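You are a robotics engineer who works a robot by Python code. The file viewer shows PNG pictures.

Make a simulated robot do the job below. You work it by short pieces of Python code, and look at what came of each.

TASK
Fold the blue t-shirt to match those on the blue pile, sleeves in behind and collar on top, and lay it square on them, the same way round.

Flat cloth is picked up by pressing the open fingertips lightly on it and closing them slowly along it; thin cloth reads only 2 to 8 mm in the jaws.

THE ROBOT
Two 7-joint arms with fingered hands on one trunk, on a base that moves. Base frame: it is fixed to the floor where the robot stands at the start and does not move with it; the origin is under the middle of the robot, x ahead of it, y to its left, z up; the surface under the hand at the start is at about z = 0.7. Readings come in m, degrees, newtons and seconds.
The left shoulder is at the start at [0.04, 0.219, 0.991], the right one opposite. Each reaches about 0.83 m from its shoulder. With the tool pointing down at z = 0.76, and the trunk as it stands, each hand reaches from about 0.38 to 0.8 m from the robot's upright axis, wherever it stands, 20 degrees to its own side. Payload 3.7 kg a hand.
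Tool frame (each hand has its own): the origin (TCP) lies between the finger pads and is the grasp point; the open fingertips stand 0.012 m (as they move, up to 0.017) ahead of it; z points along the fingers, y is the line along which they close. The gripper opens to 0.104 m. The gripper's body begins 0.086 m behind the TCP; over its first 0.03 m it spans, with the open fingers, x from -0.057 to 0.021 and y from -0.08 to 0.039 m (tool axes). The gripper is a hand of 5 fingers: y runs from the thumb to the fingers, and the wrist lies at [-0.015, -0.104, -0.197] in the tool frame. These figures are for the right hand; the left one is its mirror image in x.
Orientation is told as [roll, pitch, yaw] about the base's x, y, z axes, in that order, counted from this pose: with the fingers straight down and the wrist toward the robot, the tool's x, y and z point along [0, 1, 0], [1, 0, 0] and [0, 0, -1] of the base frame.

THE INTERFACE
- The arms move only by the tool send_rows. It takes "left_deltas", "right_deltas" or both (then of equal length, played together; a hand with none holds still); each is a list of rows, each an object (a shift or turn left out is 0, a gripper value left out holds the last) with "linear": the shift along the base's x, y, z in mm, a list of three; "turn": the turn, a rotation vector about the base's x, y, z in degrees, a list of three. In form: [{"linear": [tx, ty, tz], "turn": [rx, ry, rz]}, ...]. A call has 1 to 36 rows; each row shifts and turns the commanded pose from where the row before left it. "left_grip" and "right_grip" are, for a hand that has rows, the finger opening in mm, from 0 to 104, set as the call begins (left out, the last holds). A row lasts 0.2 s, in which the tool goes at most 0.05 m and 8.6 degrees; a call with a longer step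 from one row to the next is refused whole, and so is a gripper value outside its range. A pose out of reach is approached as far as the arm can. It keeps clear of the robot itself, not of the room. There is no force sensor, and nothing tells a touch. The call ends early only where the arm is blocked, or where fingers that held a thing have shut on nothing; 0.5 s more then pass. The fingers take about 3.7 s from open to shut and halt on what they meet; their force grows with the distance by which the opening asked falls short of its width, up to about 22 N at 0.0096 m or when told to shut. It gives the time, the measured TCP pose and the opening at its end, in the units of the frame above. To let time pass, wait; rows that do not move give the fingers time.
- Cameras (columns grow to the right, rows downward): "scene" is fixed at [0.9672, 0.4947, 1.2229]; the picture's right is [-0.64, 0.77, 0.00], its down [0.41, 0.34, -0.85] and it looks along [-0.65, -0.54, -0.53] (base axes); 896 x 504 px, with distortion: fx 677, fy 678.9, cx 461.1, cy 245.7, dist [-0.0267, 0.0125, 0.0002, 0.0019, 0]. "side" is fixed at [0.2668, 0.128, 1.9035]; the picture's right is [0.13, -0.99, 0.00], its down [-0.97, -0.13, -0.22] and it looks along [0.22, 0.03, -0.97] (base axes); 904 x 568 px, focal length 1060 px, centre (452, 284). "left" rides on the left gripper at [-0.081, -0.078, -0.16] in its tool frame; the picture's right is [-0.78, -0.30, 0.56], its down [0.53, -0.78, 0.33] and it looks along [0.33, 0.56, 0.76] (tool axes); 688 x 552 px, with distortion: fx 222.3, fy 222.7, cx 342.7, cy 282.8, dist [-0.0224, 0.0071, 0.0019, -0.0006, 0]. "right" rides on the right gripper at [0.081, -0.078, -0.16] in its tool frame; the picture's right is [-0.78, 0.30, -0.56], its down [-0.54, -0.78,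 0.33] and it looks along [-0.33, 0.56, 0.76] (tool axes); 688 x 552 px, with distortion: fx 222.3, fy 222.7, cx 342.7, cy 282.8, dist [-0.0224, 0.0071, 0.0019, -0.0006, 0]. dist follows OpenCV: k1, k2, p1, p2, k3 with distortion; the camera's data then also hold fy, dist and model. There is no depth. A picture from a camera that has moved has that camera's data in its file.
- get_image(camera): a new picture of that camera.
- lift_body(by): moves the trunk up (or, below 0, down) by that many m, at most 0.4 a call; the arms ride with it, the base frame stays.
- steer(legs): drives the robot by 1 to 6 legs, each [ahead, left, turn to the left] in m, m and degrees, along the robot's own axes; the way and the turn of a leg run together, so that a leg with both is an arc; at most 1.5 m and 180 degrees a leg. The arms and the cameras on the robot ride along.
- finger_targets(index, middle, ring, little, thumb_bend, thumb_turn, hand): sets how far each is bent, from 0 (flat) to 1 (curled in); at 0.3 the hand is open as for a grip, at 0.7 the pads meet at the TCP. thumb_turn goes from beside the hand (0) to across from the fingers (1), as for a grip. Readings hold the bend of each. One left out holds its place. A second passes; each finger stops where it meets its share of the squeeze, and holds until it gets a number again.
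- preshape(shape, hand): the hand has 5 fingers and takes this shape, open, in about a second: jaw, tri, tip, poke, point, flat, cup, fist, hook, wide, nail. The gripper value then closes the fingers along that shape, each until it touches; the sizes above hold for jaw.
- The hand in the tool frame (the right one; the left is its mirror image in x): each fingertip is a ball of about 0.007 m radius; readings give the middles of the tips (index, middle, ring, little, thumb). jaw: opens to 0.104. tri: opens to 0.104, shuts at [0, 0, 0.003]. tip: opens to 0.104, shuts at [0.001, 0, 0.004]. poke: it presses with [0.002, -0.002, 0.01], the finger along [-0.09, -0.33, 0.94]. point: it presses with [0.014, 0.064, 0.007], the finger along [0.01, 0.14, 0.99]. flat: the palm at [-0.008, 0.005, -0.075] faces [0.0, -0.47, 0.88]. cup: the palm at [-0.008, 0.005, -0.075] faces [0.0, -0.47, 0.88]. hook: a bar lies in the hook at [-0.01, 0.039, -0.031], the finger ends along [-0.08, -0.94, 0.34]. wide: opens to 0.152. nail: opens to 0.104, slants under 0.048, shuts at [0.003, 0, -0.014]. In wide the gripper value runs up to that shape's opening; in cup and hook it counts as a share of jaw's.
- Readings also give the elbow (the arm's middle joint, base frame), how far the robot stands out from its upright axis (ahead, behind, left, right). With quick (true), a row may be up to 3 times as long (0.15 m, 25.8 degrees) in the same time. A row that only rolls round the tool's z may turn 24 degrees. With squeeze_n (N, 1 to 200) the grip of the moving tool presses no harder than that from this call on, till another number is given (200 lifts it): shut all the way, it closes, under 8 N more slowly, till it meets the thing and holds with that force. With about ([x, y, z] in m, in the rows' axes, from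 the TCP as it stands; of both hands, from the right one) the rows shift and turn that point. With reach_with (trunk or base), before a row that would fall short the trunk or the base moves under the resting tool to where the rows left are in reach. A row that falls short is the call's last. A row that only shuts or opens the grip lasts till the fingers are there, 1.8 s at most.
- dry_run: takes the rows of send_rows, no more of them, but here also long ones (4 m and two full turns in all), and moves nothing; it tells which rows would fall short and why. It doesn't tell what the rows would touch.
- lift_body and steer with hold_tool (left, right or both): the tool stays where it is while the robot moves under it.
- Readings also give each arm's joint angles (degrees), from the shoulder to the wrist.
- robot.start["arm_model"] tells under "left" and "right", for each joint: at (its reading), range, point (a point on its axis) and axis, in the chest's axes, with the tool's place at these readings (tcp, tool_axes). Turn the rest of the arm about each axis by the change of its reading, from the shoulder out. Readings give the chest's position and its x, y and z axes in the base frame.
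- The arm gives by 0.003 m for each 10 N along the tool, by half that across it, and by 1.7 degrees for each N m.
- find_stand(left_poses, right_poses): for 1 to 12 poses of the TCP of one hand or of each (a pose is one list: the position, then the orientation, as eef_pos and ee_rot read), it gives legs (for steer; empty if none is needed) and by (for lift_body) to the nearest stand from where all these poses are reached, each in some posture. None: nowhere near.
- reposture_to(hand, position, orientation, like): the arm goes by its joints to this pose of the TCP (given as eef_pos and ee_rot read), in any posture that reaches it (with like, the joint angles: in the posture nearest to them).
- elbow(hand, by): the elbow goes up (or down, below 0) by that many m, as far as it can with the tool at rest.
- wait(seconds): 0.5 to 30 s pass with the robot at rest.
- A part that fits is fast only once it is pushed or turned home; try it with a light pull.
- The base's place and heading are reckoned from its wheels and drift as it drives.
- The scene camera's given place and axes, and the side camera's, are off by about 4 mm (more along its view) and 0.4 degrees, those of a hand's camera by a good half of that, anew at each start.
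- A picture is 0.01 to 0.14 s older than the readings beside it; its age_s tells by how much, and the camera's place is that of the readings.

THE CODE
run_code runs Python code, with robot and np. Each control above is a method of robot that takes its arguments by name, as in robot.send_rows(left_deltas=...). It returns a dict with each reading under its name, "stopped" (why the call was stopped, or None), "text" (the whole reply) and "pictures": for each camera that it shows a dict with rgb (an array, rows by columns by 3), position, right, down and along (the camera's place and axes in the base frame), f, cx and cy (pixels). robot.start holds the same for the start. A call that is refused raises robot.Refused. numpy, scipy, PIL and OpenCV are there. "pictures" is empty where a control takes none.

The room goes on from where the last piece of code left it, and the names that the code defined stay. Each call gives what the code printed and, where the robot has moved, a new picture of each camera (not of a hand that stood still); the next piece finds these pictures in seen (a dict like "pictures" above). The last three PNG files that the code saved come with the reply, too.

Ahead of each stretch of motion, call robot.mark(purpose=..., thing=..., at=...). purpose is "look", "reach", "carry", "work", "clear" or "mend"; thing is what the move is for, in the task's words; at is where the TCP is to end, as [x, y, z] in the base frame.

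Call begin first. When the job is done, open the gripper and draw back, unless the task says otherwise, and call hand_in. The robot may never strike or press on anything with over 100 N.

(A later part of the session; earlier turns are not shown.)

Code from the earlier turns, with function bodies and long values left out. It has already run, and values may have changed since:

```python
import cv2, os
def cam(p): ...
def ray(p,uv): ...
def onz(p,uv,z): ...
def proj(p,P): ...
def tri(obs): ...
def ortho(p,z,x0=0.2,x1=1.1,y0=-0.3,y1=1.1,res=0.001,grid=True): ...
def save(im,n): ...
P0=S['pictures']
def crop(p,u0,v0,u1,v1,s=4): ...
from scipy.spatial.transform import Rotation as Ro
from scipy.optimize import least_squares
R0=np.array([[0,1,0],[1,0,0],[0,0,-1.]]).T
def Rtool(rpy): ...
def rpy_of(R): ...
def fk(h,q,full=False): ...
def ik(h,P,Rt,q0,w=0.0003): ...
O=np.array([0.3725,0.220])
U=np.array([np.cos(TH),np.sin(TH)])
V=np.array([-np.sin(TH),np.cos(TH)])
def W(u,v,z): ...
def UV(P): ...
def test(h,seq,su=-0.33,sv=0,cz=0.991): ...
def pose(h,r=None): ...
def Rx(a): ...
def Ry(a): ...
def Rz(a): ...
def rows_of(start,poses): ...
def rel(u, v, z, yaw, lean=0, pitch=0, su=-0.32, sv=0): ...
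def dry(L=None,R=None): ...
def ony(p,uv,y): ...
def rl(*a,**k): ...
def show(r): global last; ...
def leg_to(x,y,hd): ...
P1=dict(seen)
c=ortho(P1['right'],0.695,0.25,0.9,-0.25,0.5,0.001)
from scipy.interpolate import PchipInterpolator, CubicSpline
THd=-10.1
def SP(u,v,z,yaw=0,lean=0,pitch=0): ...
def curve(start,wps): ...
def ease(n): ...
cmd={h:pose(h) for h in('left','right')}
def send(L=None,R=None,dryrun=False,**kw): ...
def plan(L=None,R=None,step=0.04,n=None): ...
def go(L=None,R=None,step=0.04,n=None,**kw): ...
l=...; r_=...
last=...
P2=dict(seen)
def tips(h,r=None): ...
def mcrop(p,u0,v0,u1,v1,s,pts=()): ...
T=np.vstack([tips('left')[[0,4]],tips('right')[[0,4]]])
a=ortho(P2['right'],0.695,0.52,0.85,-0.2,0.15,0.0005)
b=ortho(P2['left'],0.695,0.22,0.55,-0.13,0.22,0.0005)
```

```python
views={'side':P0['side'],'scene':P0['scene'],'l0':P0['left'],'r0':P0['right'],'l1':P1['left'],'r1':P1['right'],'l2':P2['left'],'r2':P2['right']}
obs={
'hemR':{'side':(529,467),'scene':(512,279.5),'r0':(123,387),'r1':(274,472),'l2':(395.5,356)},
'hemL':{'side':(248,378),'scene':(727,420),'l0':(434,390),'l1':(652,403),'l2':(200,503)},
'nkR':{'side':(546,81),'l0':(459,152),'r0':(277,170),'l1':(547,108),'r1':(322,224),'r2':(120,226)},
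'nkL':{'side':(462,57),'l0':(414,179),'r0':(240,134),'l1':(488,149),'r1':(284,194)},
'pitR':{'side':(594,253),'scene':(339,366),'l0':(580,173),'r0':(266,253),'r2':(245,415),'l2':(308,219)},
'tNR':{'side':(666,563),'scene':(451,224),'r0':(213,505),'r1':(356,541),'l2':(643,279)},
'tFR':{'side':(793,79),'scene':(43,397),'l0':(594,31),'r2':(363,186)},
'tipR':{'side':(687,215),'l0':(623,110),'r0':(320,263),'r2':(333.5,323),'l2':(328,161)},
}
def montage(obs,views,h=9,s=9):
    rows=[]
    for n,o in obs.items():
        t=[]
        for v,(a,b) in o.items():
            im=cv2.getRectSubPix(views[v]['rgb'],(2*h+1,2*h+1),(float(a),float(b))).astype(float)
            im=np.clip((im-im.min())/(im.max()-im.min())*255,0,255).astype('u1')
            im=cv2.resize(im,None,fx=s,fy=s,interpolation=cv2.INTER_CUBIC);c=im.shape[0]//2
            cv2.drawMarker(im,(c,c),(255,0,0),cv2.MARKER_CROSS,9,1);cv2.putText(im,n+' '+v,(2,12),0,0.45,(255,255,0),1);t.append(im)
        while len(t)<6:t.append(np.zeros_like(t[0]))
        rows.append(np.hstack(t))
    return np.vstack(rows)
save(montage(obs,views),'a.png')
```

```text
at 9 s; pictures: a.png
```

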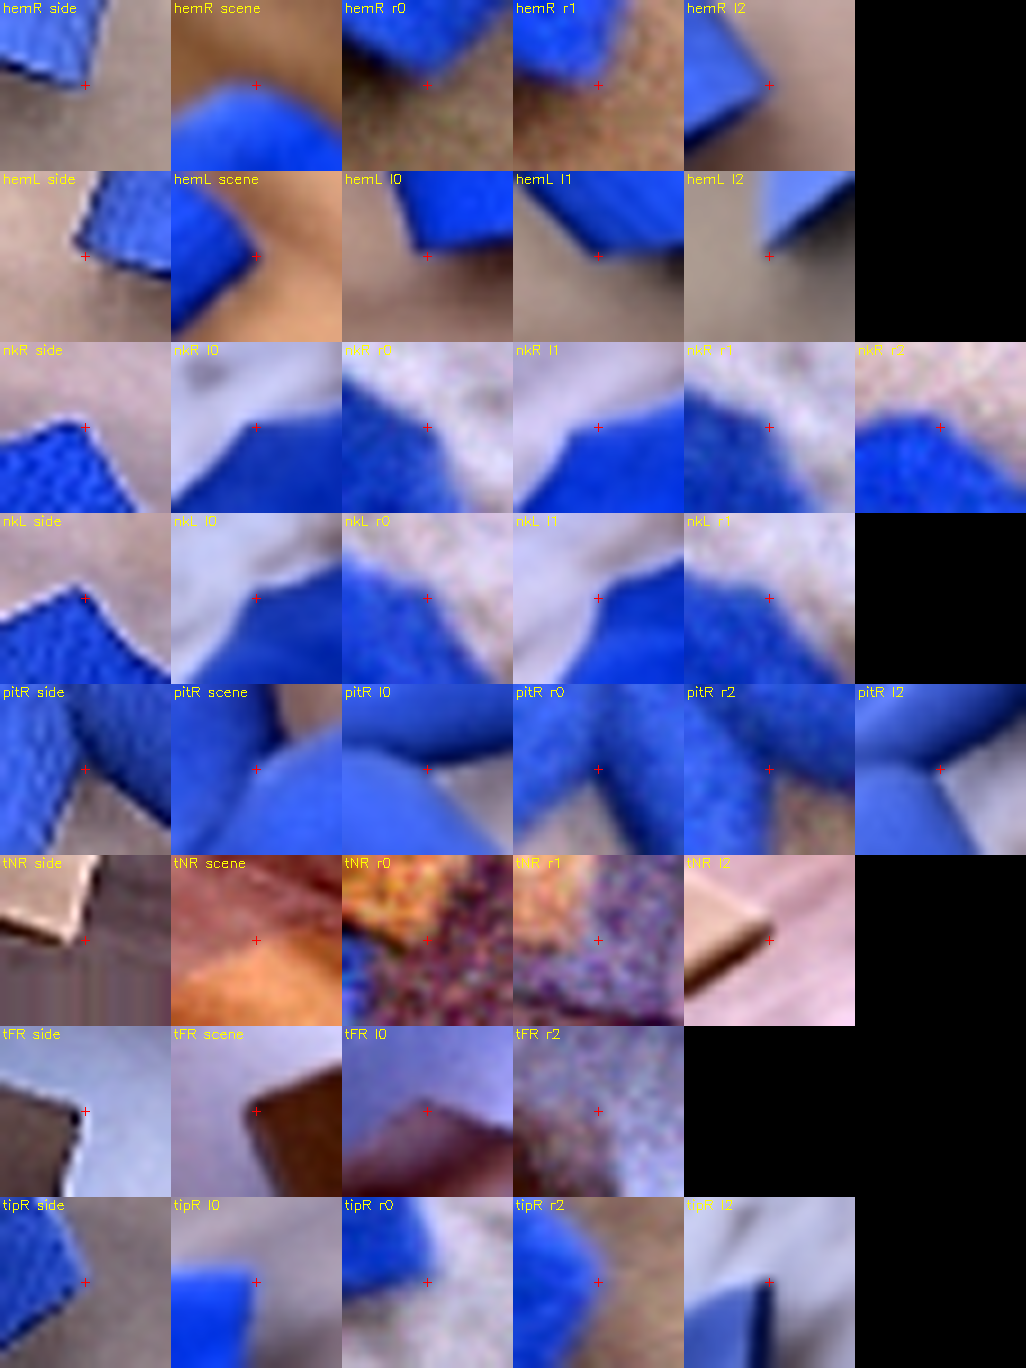

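```python
obs={
'hemR':{'side':(528.5,467.3),'scene':(511,278.7),'r0':(123.2,386.7),'r1':(273.7,472),'l2':(395.5,355.8)},
'hemL':{'side':(246.8,376.7),'scene':(727,420),'l0':(432.8,389.7),'l1':(651.5,403.2),'l2':(199.2,502.5)},
'nkR':{'side':(545.2,80),'l0':(458.2,151.8),'r0':(277.3,169.7),'l1':(544,108.5),'r1':(322,223.5),'r2':(119.5,224.8)},
'nkL':{'side':(461.3,55.7),'l0':(413.5,178.3),'r0':(239.8,132.8),'l1':(489,147.3),'r1':(283,192.7)},
'tNR':{'side':(664.7,563),'scene':(451,224),'r0':(213,504.5),'r1':(353.5,541.8),'l2':(643.3,277.5)},
'tFR':{'side':(792.7,78.7),'scene':(41.7,396.8),'l0':(593.7,29.8)},
'tipR':{'side':(687,215),'l0':(622.8,108.5),'r0':(321,262.3),'r2':(334,322.5),'l2':(328,160.5)},
'Ri':{'scene':(233,321.3),'r2':(343.7,301.2)},'Rt':{'scene':(274.5,312),'r2':(326,351)},
'Li':{'scene':(477,264),'l2':(339,301.5)},'Lt':{'l2':(357,349)},
}
known={'Li':('l2',T[0]),'Lt':('l2',T[1]),'Ri':('r2',T[2]),'Rt':('r2',T[3])}
names=[n for n in obs if n not in known]
def unpack(x):
    i=0;d={}
    for k,n in [('side',6),('scene',6),('ml',6),('mr',6),('base',3)]+[('t'+v,6) for v in views if len(v)==2]+[(n,3) for n in names]:
        d[k]=x[i:i+n];i+=n
    return d,i
def moved(p,dt,rv,local=False):
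    R,t,K,dd=cam(p);q=dict(p)
    if local: t=t+R@dt;R=R@Ro.from_rotvec(rv).as_matrix()
    else: t=t+dt;R=Ro.from_rotvec(rv).as_matrix()@R
    q['position']=t;q['right'],q['down'],q['along']=R.T;return q
def told2true(d,v,X):
    c=np.array(views[v]['position']);X=c+Ro.from_rotvec(d['t'+v][3:]).apply(X-c)+d['t'+v][:3]
    if v[1]!='0':
        b=np.array([.07,.27,0]);X=b+Ro.from_rotvec([0,0,d['base'][2]]).apply(X-b)+np.r_[d['base'][:2],0]
    return X
def true2told(d,v,X):
    Y=X.copy()
    for _ in range(4):Y=Y-(told2true(d,v,Y)-X)
    return Y
def res(x):
    d,_=unpack(x);o=[]
    for k,st,sr in[('side',.004,.4),('scene',.004,.4),('ml',.002,.25),('mr',.002,.25)]+[('t'+v,.0025,.25) for v in views if len(v)==2]:
        o+=list(d[k][:3]/st)+list(d[k][3:]/np.radians(sr))
    o+=list(d['base']/[.005,.005,.008])
    cs={v:moved(p,d[v if len(v)>2 else 'm'+v[0]][:3],d[v if len(v)>2 else 'm'+v[0]][3:],True) for v,p in views.items()}
    for n,ob in obs.items():
        X=told2true(d,known[n][0],known[n][1]) if n in known else d[n]
        for v,uv in ob.items():
            Y=X if len(v)>2 else true2told(d,v,X)
            o+=list((proj(cs[v],Y)[0][0]-uv)/(1.2 if n in known else 0.8))
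    o+=[(d['tNR'][2]-d['tFR'][2])/.001,(d['hemR'][2]-d['hemL'][2])/.002,(d['nkR'][2]-d['nkL'][2])/.002]
    return np.array(o)
x=np.zeros(200);d,nx=unpack(x);x=x[:nx];d,_=unpack(x)
for n in names:d[n][:]=tri([(views[v],uv) for v,uv in obs[n].items()])[0]
sol=least_squares(res,x,x_scale=0.003,loss='soft_l1',max_nfev=30);BA,_=unpack(sol.x)
print(np.sqrt(np.mean(sol.fun**2)),np.abs(sol.fun).max())
for k,v in BA.items():print(k,np.round(v,4))
for v in('l2','r2'):
    for n in names:
        Y=true2told(BA,v,BA[n]);print(v,n,np.round(Y,4),np.round(UV(Y)[0],4))
```

```text
0.7532781111231237 6.021979228497045
side [ 0.0001 -0.0008  0.0043 -0.0022 -0.0048  0.0027]
scene [ 0.0001 -0.0019 -0.003   0.0042  0.0002 -0.0047]
ml [ 0.0002  0.0011 -0.0005 -0.006   0.0017 -0.0023]
mr [ 0.0014  0.0009 -0.0007 -0.0014  0.0009  0.0041]
base [-0.0006 -0.0045 -0.0013]
tl0 [-0.0006  0.0007  0.0003  0.0001  0.0006  0.0017]
tr0 [-0.0002 -0.0002  0.0003 -0.      0.0002 -0.0032]
tl1 [-0.0001  0.0005 -0.0009  0.0011  0.0009  0.0005]
tr1 [-0.0009 -0.0006 -0.      0.001  -0.001  -0.0014]
tl2 [ 0.0011  0.0003 -0.0008 -0.0016  0.0012  0.0015]
tr2 [-0.0002 -0.0011  0.0011 -0.0008 -0.0002  0.0002]
hemR [0.3408 0.0582 0.7012]
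hemL [0.3999 0.3879 0.7006]
nkR [0.8057 0.0922 0.6958]
nkL [0.824  0.1973 0.6965]
tNR [ 0.2581 -0.1033  0.6927]
tFR [ 0.8477 -0.2068  0.6929]
tipR [ 0.6563 -0.0922  0.7004]
l2 hemR [0.341  0.0629 0.7022] [-0.0034 -0.1602]
l2 hemL [0.4002 0.3927 0.7022] [-0.003   0.1748]
l2 nkR [0.8059 0.0968 0.6974] [ 0.4483 -0.0453]
l2 nkL [0.8242 0.2019 0.6983] [0.4479 0.0614]
l2 tNR [ 0.2583 -0.0985  0.6933] [-0.0566 -0.3336]
l2 tFR [ 0.8478 -0.2022  0.6941] [ 0.542  -0.3323]
l2 tipR [ 0.6565 -0.0875  0.7016] [ 0.3335 -0.253 ]
r2 hemR [0.3419 0.0643 0.7002] [-0.0028 -0.1586]
r2 hemL [0.4006 0.3942 0.6998] [-0.0028  0.1764]
r2 nkR [0.8067 0.0989 0.6947] [ 0.4487 -0.0431]
r2 nkL [0.8249 0.204  0.6955] [0.4482 0.0636]
r2 tNR [ 0.2594 -0.0972  0.6915] [-0.0558 -0.3321]
r2 tFR [ 0.8491 -0.2     0.6916] [ 0.5428 -0.3299]
r2 tipR [ 0.6576 -0.0856  0.6992] [ 0.3343 -0.2509]
at 9 s; pictures: none, as the robot has not moved
```

```python
O=O-0.003*U+0.008*V
def SP(u,v,z,yaw=0,lean=0,pitch=0):
    return W(u,v,z),Rz(THd+yaw)@Rx(-lean)@Ry(pitch)@R0
OFF=np.array([0.001,0.0054,0.0])
def fix(p,name):
    if name in('side','scene'):
        q=moved(p,BA[name][:3],BA[name][3:],True);q['position']=q['position']+OFF;return q
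    return moved(p,BA['m'+name[0]][:3],BA['m'+name[0]][3:],True)
def orthoS(p,z,u0=-0.08,u1=0.5,v0=-0.3,v1=0.3,res=0.0006):
    q=dict(p);Rm=Rz(-THd)
    q['position']=Rm@(np.array(p['position'])-np.r_[O,0])
    for k in('right','down','along'):q[k]=Rm@np.array(p[k])
    return ortho(q,z,u0,u1,v0,v1,res)
gL=(0.032,-0.154);gR=(0.321,-0.2327)
L=[SP(*gL,0.72,-5,0,-2.3),SP(*gL,0.7055,-5,0,-2.3)];R=[SP(*gR,0.72,-30,-15,-2.3),SP(*gR,0.7045,-30,-15,-2.3)]
if go(L,R,n=7,dryrun=True): r=go(L,R,n=7)
print(tips('left')[[0,4]],tips('right')[[0,4]])
def closeups(n='a.png'):
    save(np.hstack([mcrop(seen['left'],260,240,430,410,5),mcrop(seen['right'],260,240,430,410,5)]),n)
```

```text
dry ok
stopped None
time 11.3
left_eef_pos [0.3741, 0.0705, 0.7127]
left_ee_rot [-0.3, -2.3, -15.1]
left_width 0.0354
right_eef_pos [0.6445, -0.0571, 0.7104]
right_ee_rot [15.2, -2.2, -40.6]
right_width 0.0335
robot x, y, heading [0.0708, 0.27, -9.3]
chest position [0.0676, 0.2716, 0.9913]
left uvz [ 0.0308 -0.1549] 0.7127 err [-1.3 -0.7  7.2] tips [0.0002, 0.0237, 0.004] [0.001, -0.0245, 0.0016] [0.57, 0.93, 0.95, 0.96, 0.56, 1.0]
right uvz [ 0.3194 -0.2331] 0.7104 err [-1.7 -0.1  5.9] tips [0.0004, 0.0236, 0.0045] [-0.0001, -0.0246, 0.0037] [0.57, 0.93, 0.95, 0.96, 0.58, 1.0]
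["left joints allow a turn about the tool's z of: [190.0, -40.0]", "right joints allow a turn about the tool's z of: [100.0, -50.0]"]
[[0.39716493 0.06446206 0.70965335]
 [0.35078549 0.07781781 0.71011285]] [[ 0.66354813 -0.07136391  0.70707138]
 [ 0.62650904 -0.04052931  0.70586153]]
at 11 s; pictures: scene, right, left, side
```

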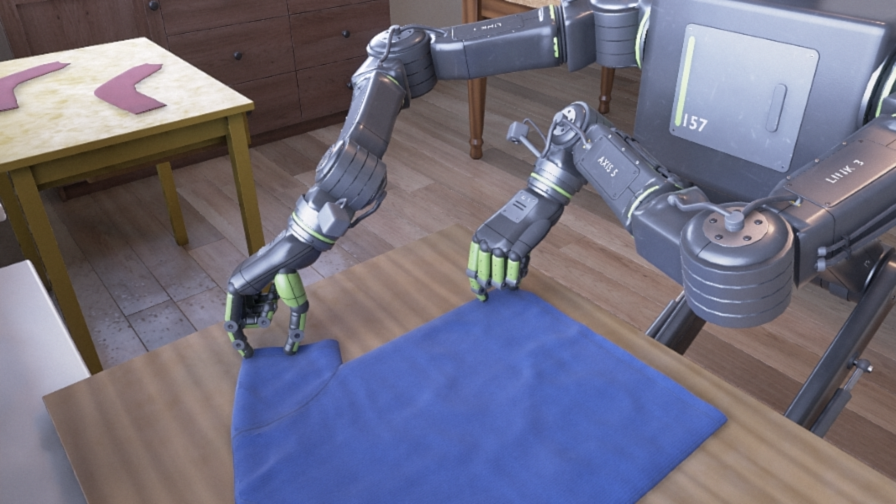

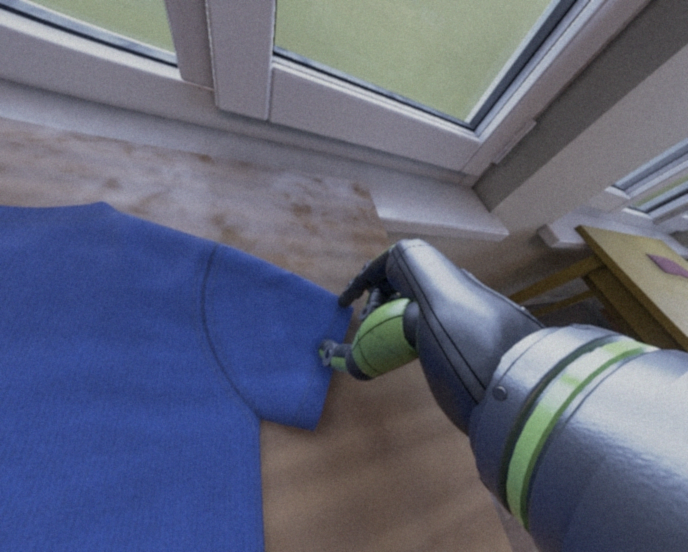

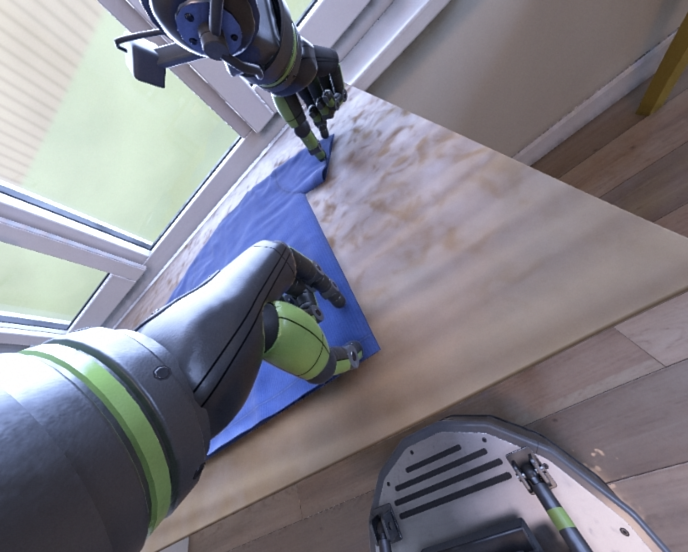

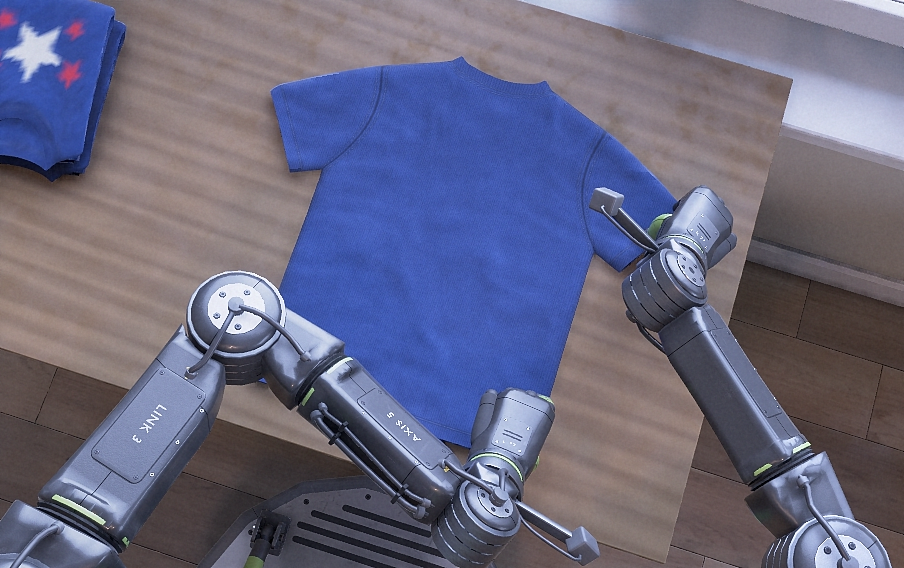

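```python
closeups();save(mcrop(seen['scene'],190,220,540,410,4),'b.png')
```

```text
at 11 s; pictures: a.png, b.png
```

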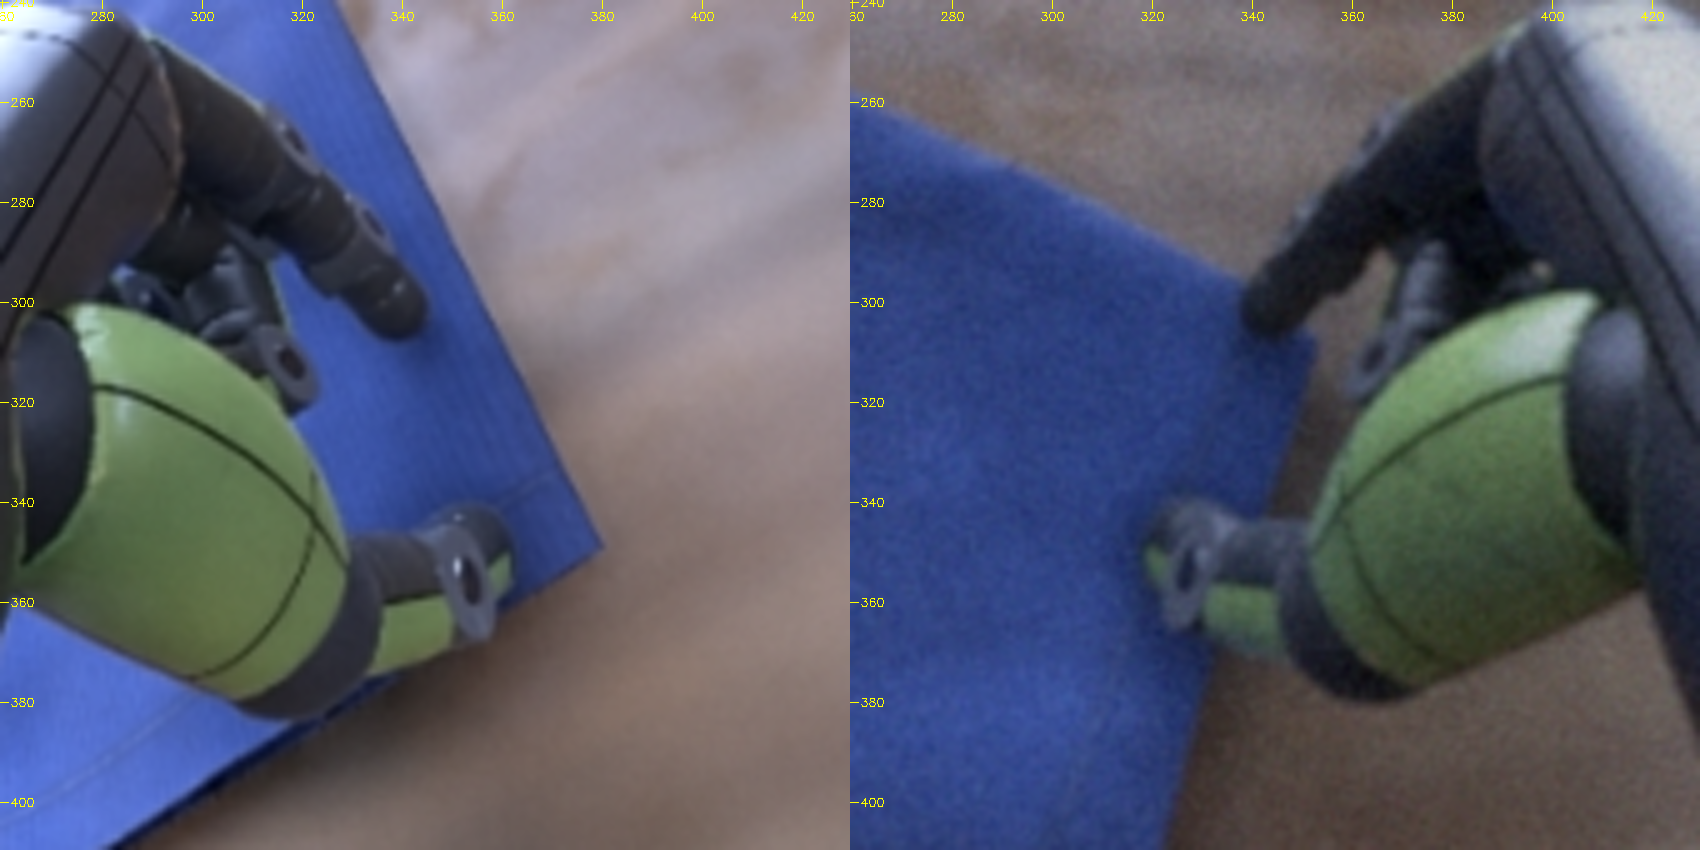

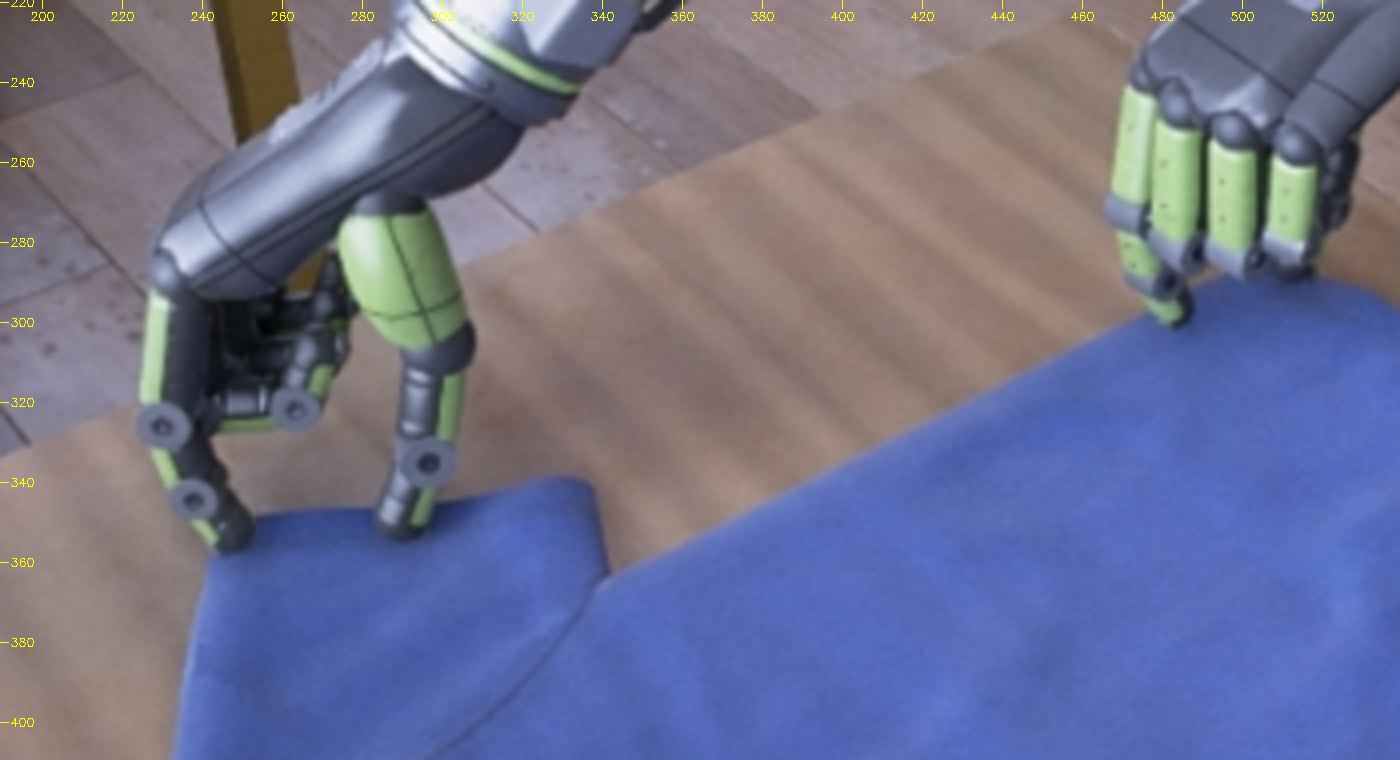

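```python
robot.mark(purpose='work',thing='fold the right side of the blue t-shirt in',at=[float(x) for x in W(0.321,0.05,0.73)])
L=[SP(*gL,0.7095,-5,0,-2.3)]*9;R=[SP(*gR,0.7075,-30,-15,-2.3)]*9
r=send(L,R,left_grip=0,right_grip=0)
def pics():
    return {c:robot.get_image(camera=c)['pictures'][c] for c in('scene','side','left','right')}
Pk=pics()
def closeups(P,n='a.png'):
    save(np.hstack([mcrop(P['left'],260,240,430,410,5),mcrop(P['right'],260,240,430,410,5)]),n)
closeups(Pk);save(mcrop(Pk['scene'],190,220,540,410,4),'b.png')
```

```text
stopped None
time 13.6
left_eef_pos [0.3749, 0.0705, 0.7119]
left_ee_rot [0.1, -2.4, -15.0]
left_width 0.0
right_eef_pos [0.6454, -0.057, 0.7104]
right_ee_rot [15.1, -2.2, -40.6]
right_width 0.0
robot x, y, heading [0.0709, 0.27, -9.3]
chest position [0.069, 0.2708, 0.9909]
left uvz [ 0.0316 -0.1548] 0.7119 err [-0.5 -0.7  2.4] tips [-0.0019, 0.0001, 0.0029] [0.0054, -0.0032, 0.002] [0.71, 0.96, 0.98, 0.99, 0.7, 1.0]
right uvz [ 0.3202 -0.2328] 0.7104 err [-0.8 -0.   2.9] tips [0.0021, 0.0058, 0.0045] [0.0008, -0.008, 0.0049] [0.66, 0.97, 0.98, 0.99, 0.7, 1.0]
["left joints allow a turn about the tool's z of: [190.0, -40.0]", "right joints allow a turn about the tool's z of: [100.0, -50.0]"]
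at 14 s; pictures: scene, right, left, side, a.png, b.png
```

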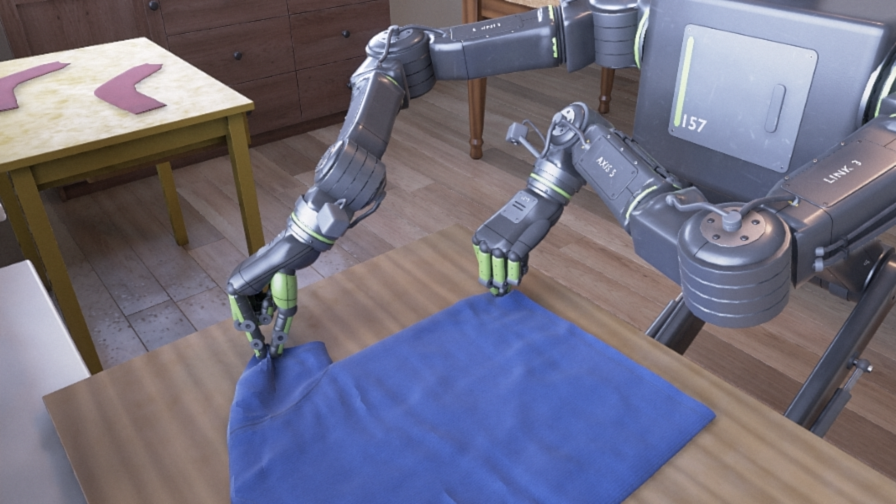

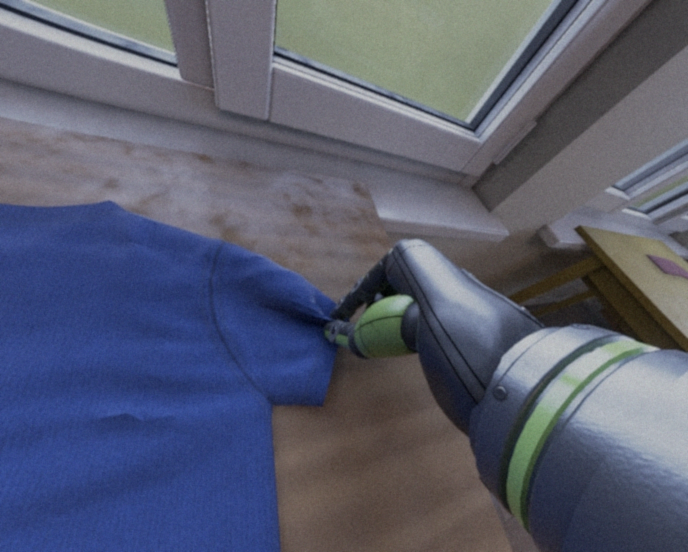

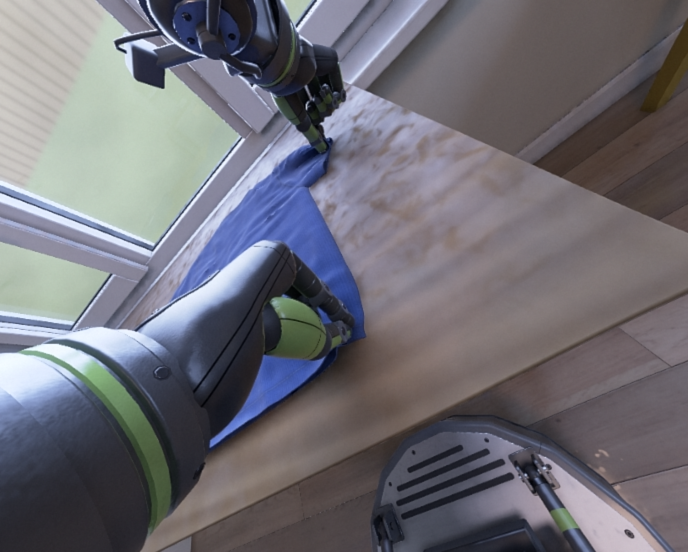

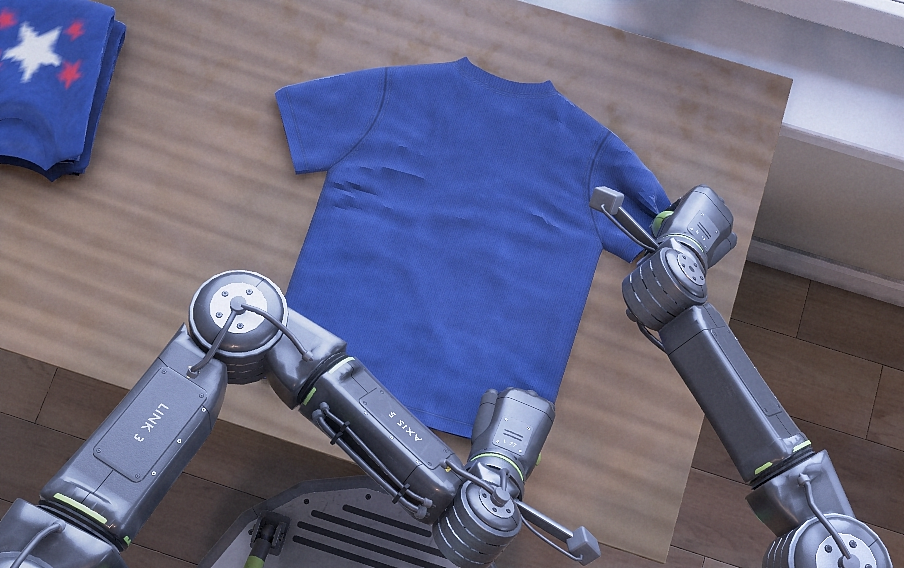

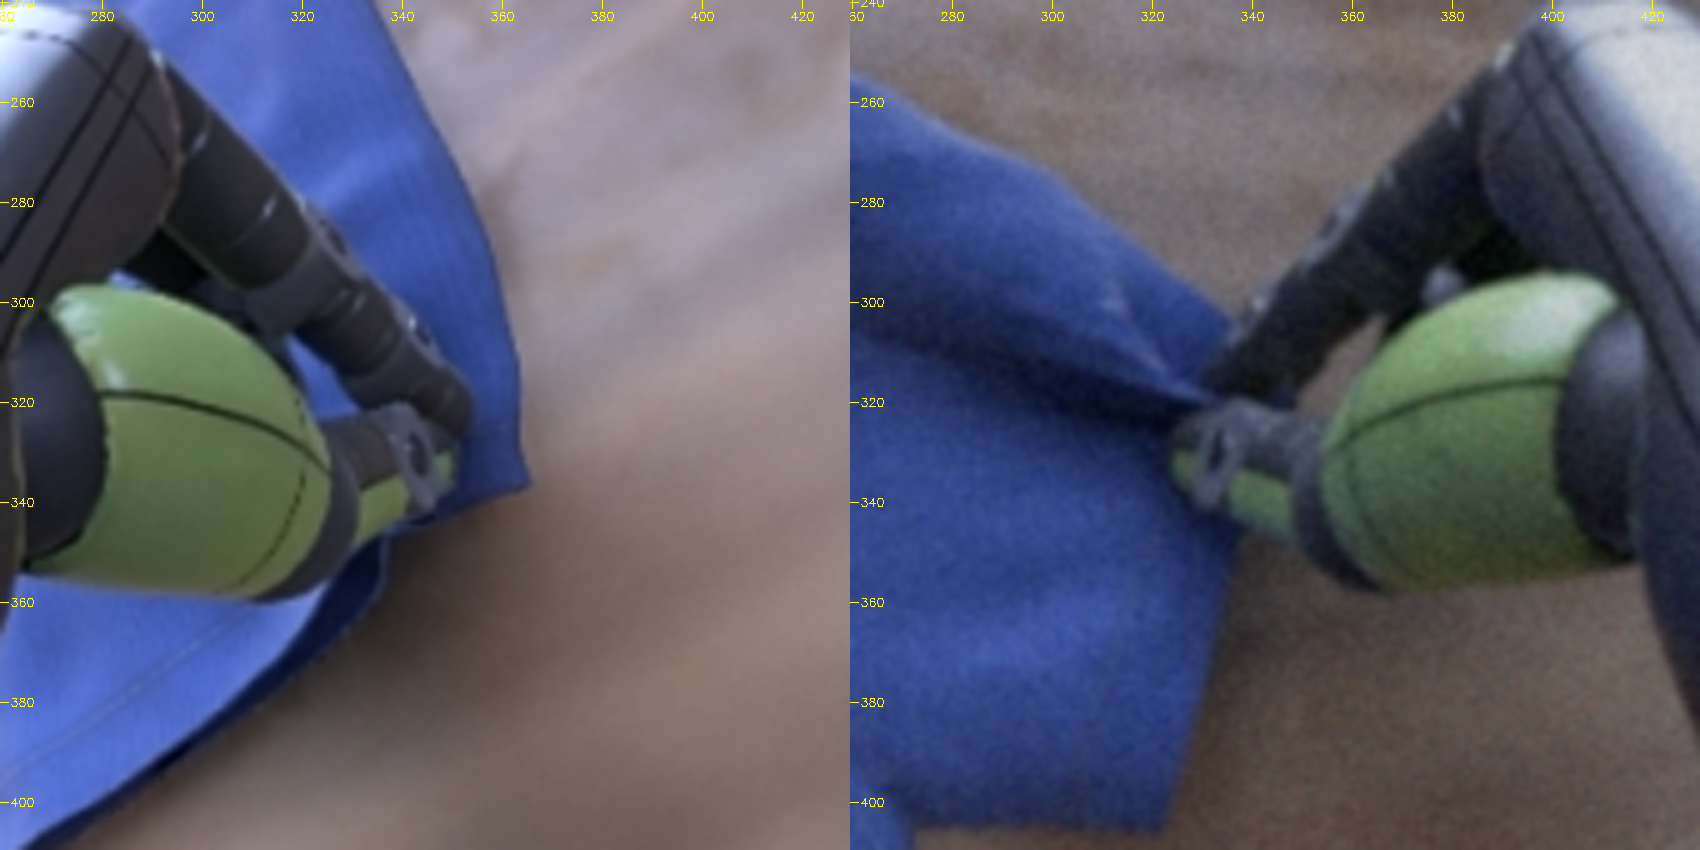

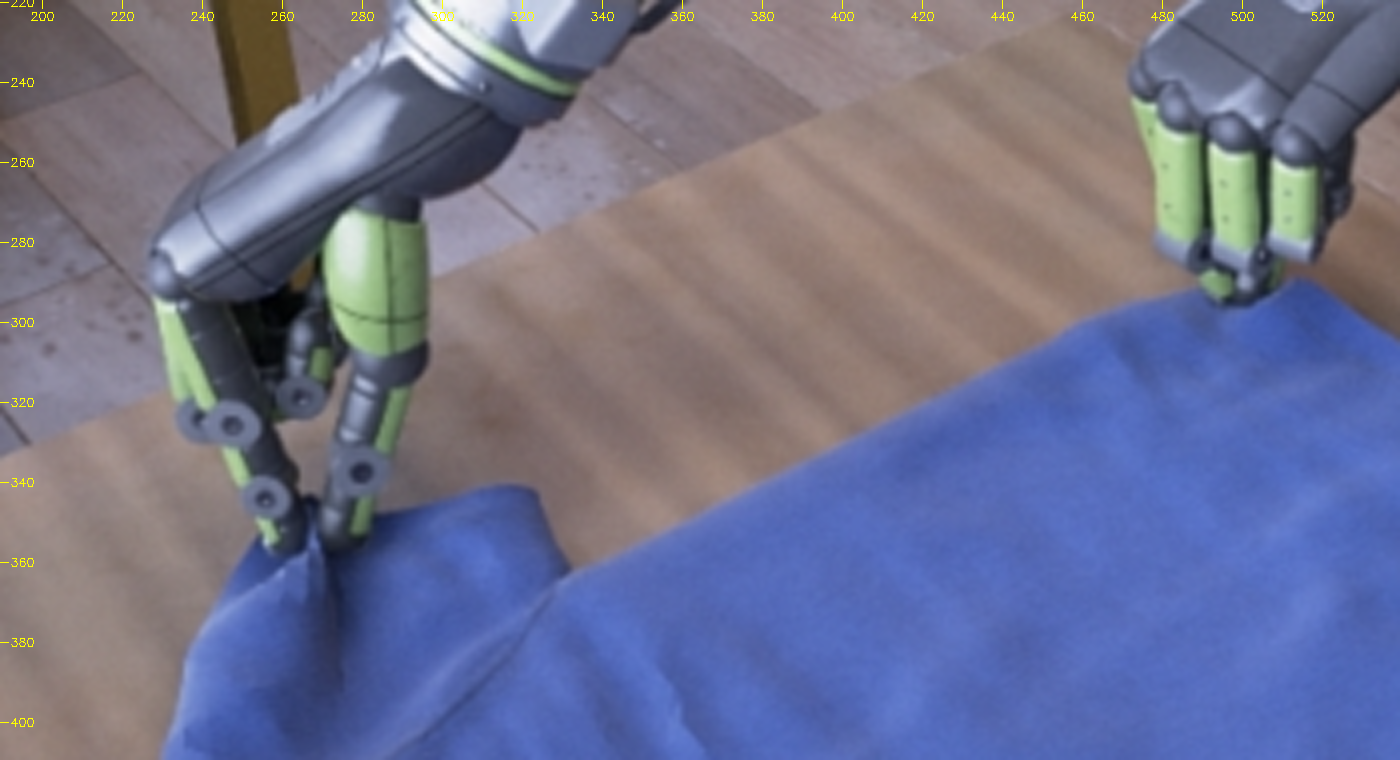

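```python
robot.mark(purpose='mend',thing='right hem corner of the blue t-shirt',at=[float(x) for x in W(0.037,-0.154,0.71)])
L=[SP(0.032+0.005*min(1,(i+1)/6),-0.154,0.710,-5,0,-2.3) for i in range(8)]+[SP(0.037,-0.154,0.709,-5,0,-0.9),SP(0.037,-0.154,0.708,-5,0,0.5)]
r=send(L,None,left_grip=44)
Pk=pics();closeups(Pk);save(mcrop(Pk['scene'],380,230,620,370,6,tips('left')[[0,4]]),'b.png')
print(tips('left')[[0,4]])
```

```text
stopped None
time 16.7
left_eef_pos [0.3798, 0.0697, 0.7121]
left_ee_rot [-0.2, 0.2, -15.1]
left_width 0.0149
right_eef_pos [0.6452, -0.057, 0.7104]
right_ee_rot [15.1, -2.3, -40.6]
right_width 0.0
robot x, y, heading [0.0709, 0.27, -9.3]
chest position [0.069, 0.2711, 0.9909]
left uvz [ 0.0365 -0.1547] 0.7121 err [-0.6 -0.6  4.1] tips [-0.0005, 0.0116, 0.0043] [0.0004, -0.0152, 0.0027] [0.67, 0.94, 0.96, 0.97, 0.63, 1.0]
right uvz [ 0.3201 -0.2329] 0.7104 err [-1.  -0.   2.9] tips [0.0021, 0.0058, 0.0045] [0.0008, -0.008, 0.0049] [0.66, 1.0, 1.0, 1.0, 0.7, 1.0]
["left joints allow a turn about the tool's z of: [180.0, -50.0]"]
[[0.39085077 0.06618485 0.70776131]
 [0.36521755 0.07403919 0.70945169]]
at 17 s; pictures: scene, left, side, a.png, b.png
```

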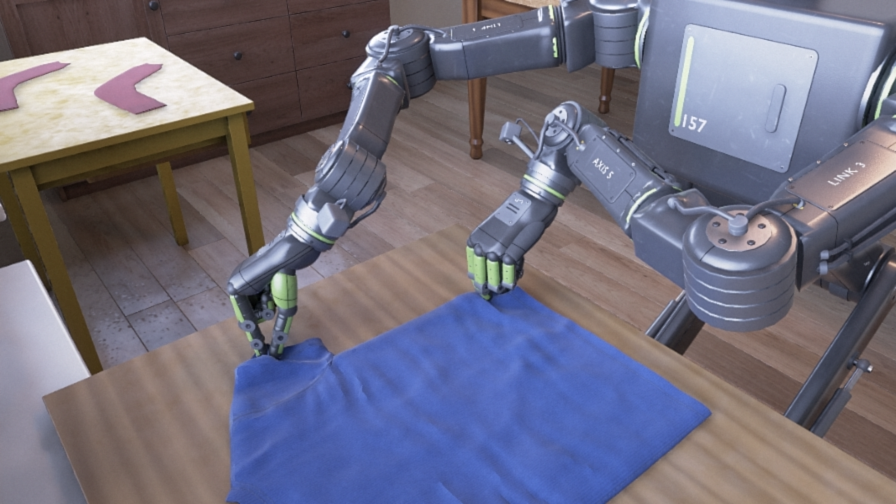

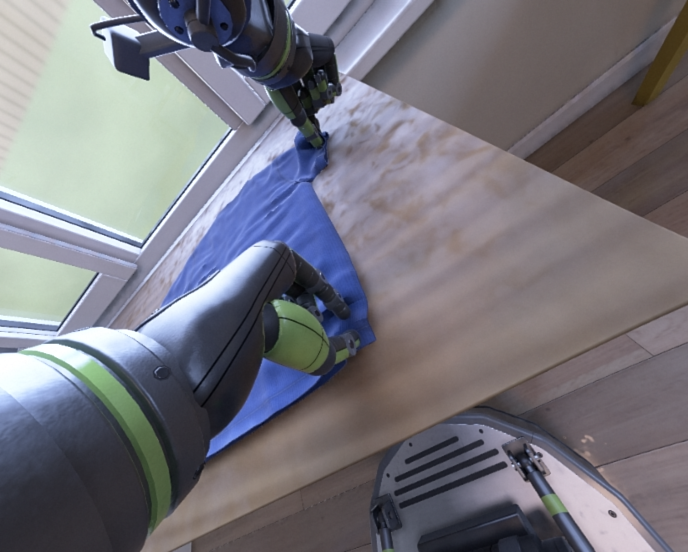

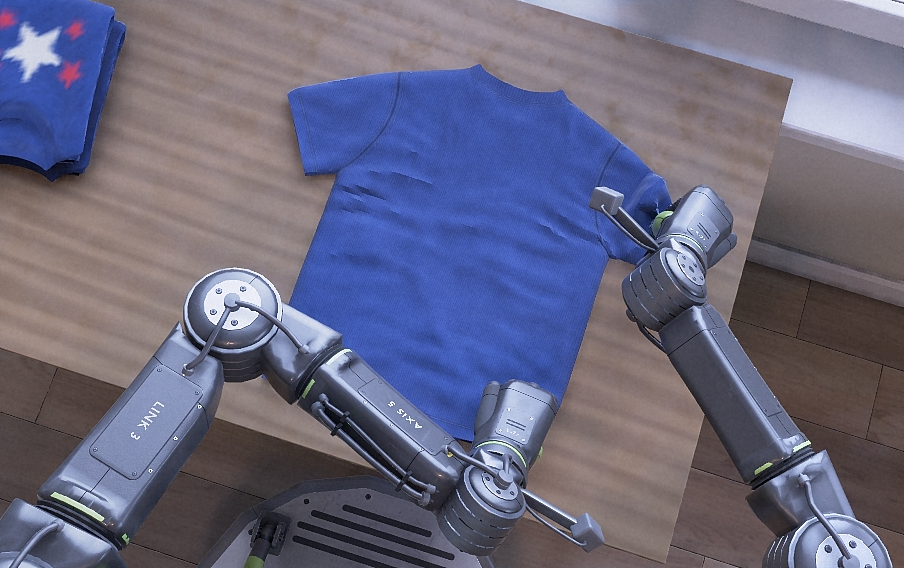

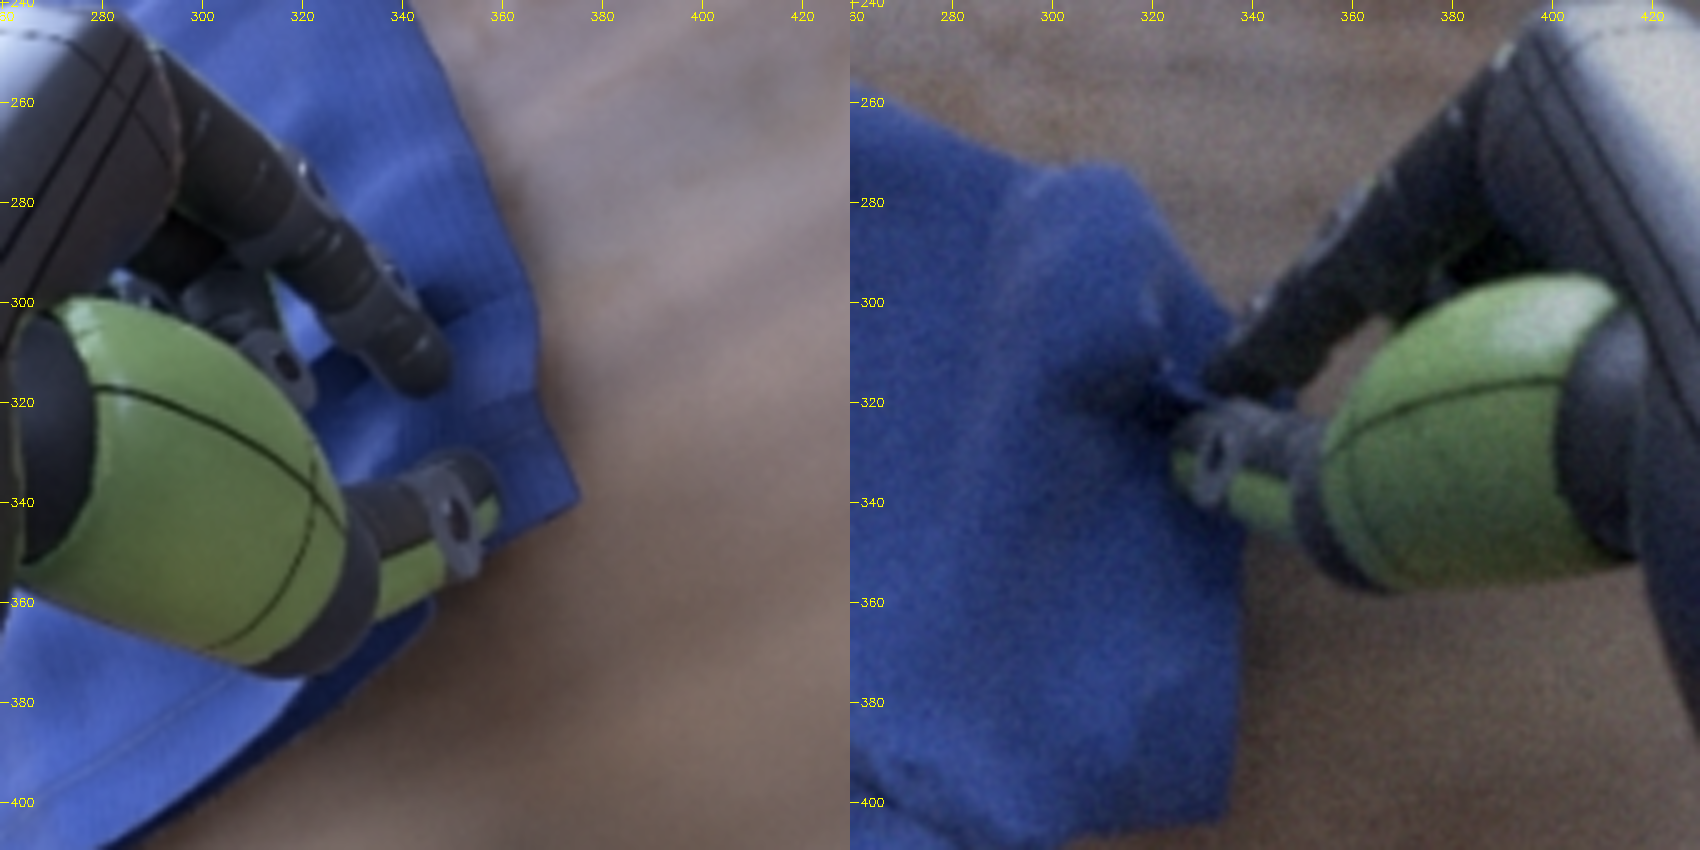

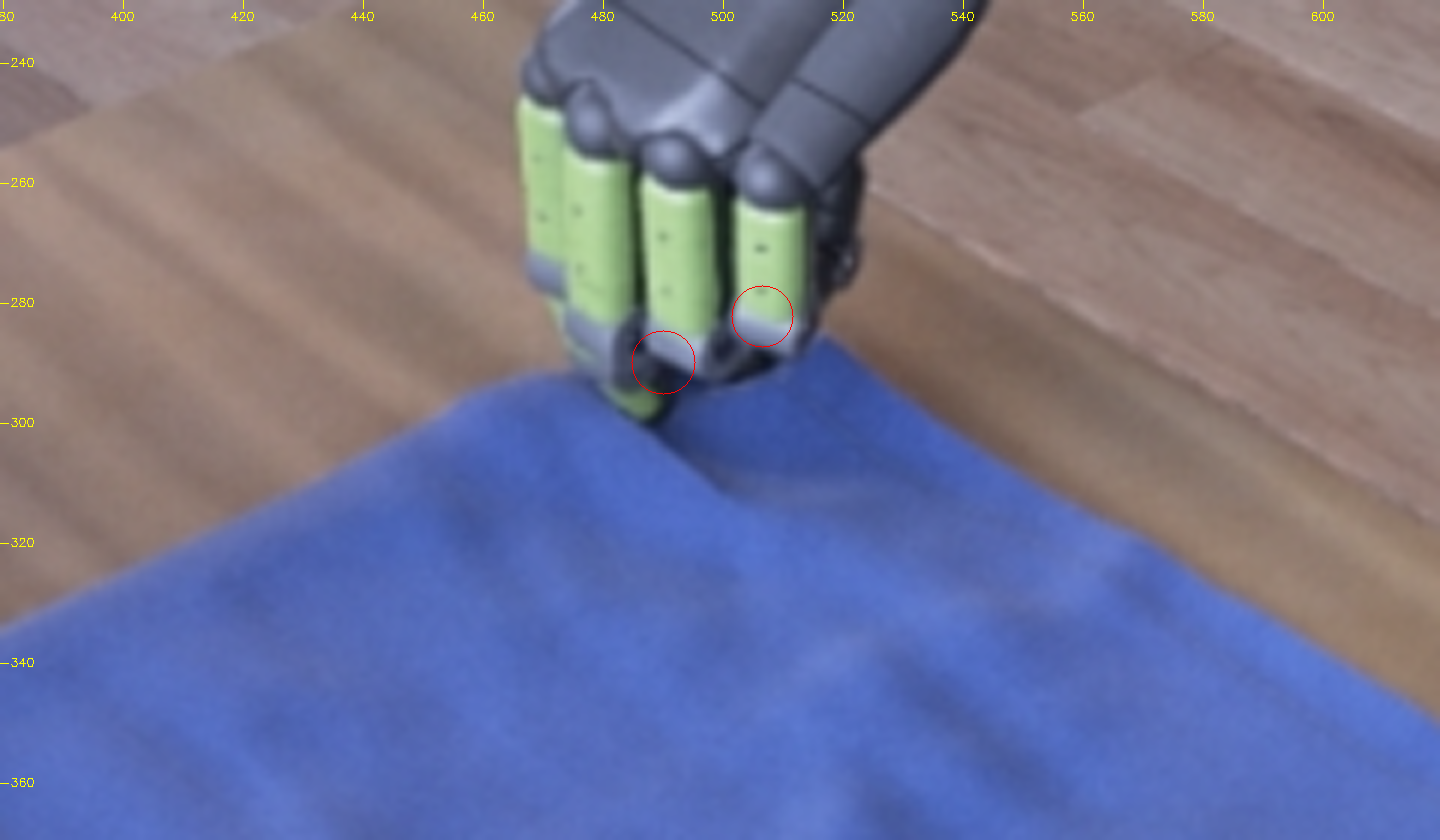

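```python
print(UV(onz(fix(Pk['left'],'left'),[(375.5,339),(366,318),(345,360)],0.702)))
a=orthoS(fix(Pk['side'],'side'),0.70,res=0.0007);b=orthoS(fix(Pk['scene'],'scene'),0.70,res=0.0007)
save(np.hstack([a,b]),'a.png')
```

```text
[[ 0.01323309 -0.16854501]
 [ 0.03347805 -0.16951815]
 [ 0.0126363  -0.1350874 ]]
at 17 s; pictures: a.png
```

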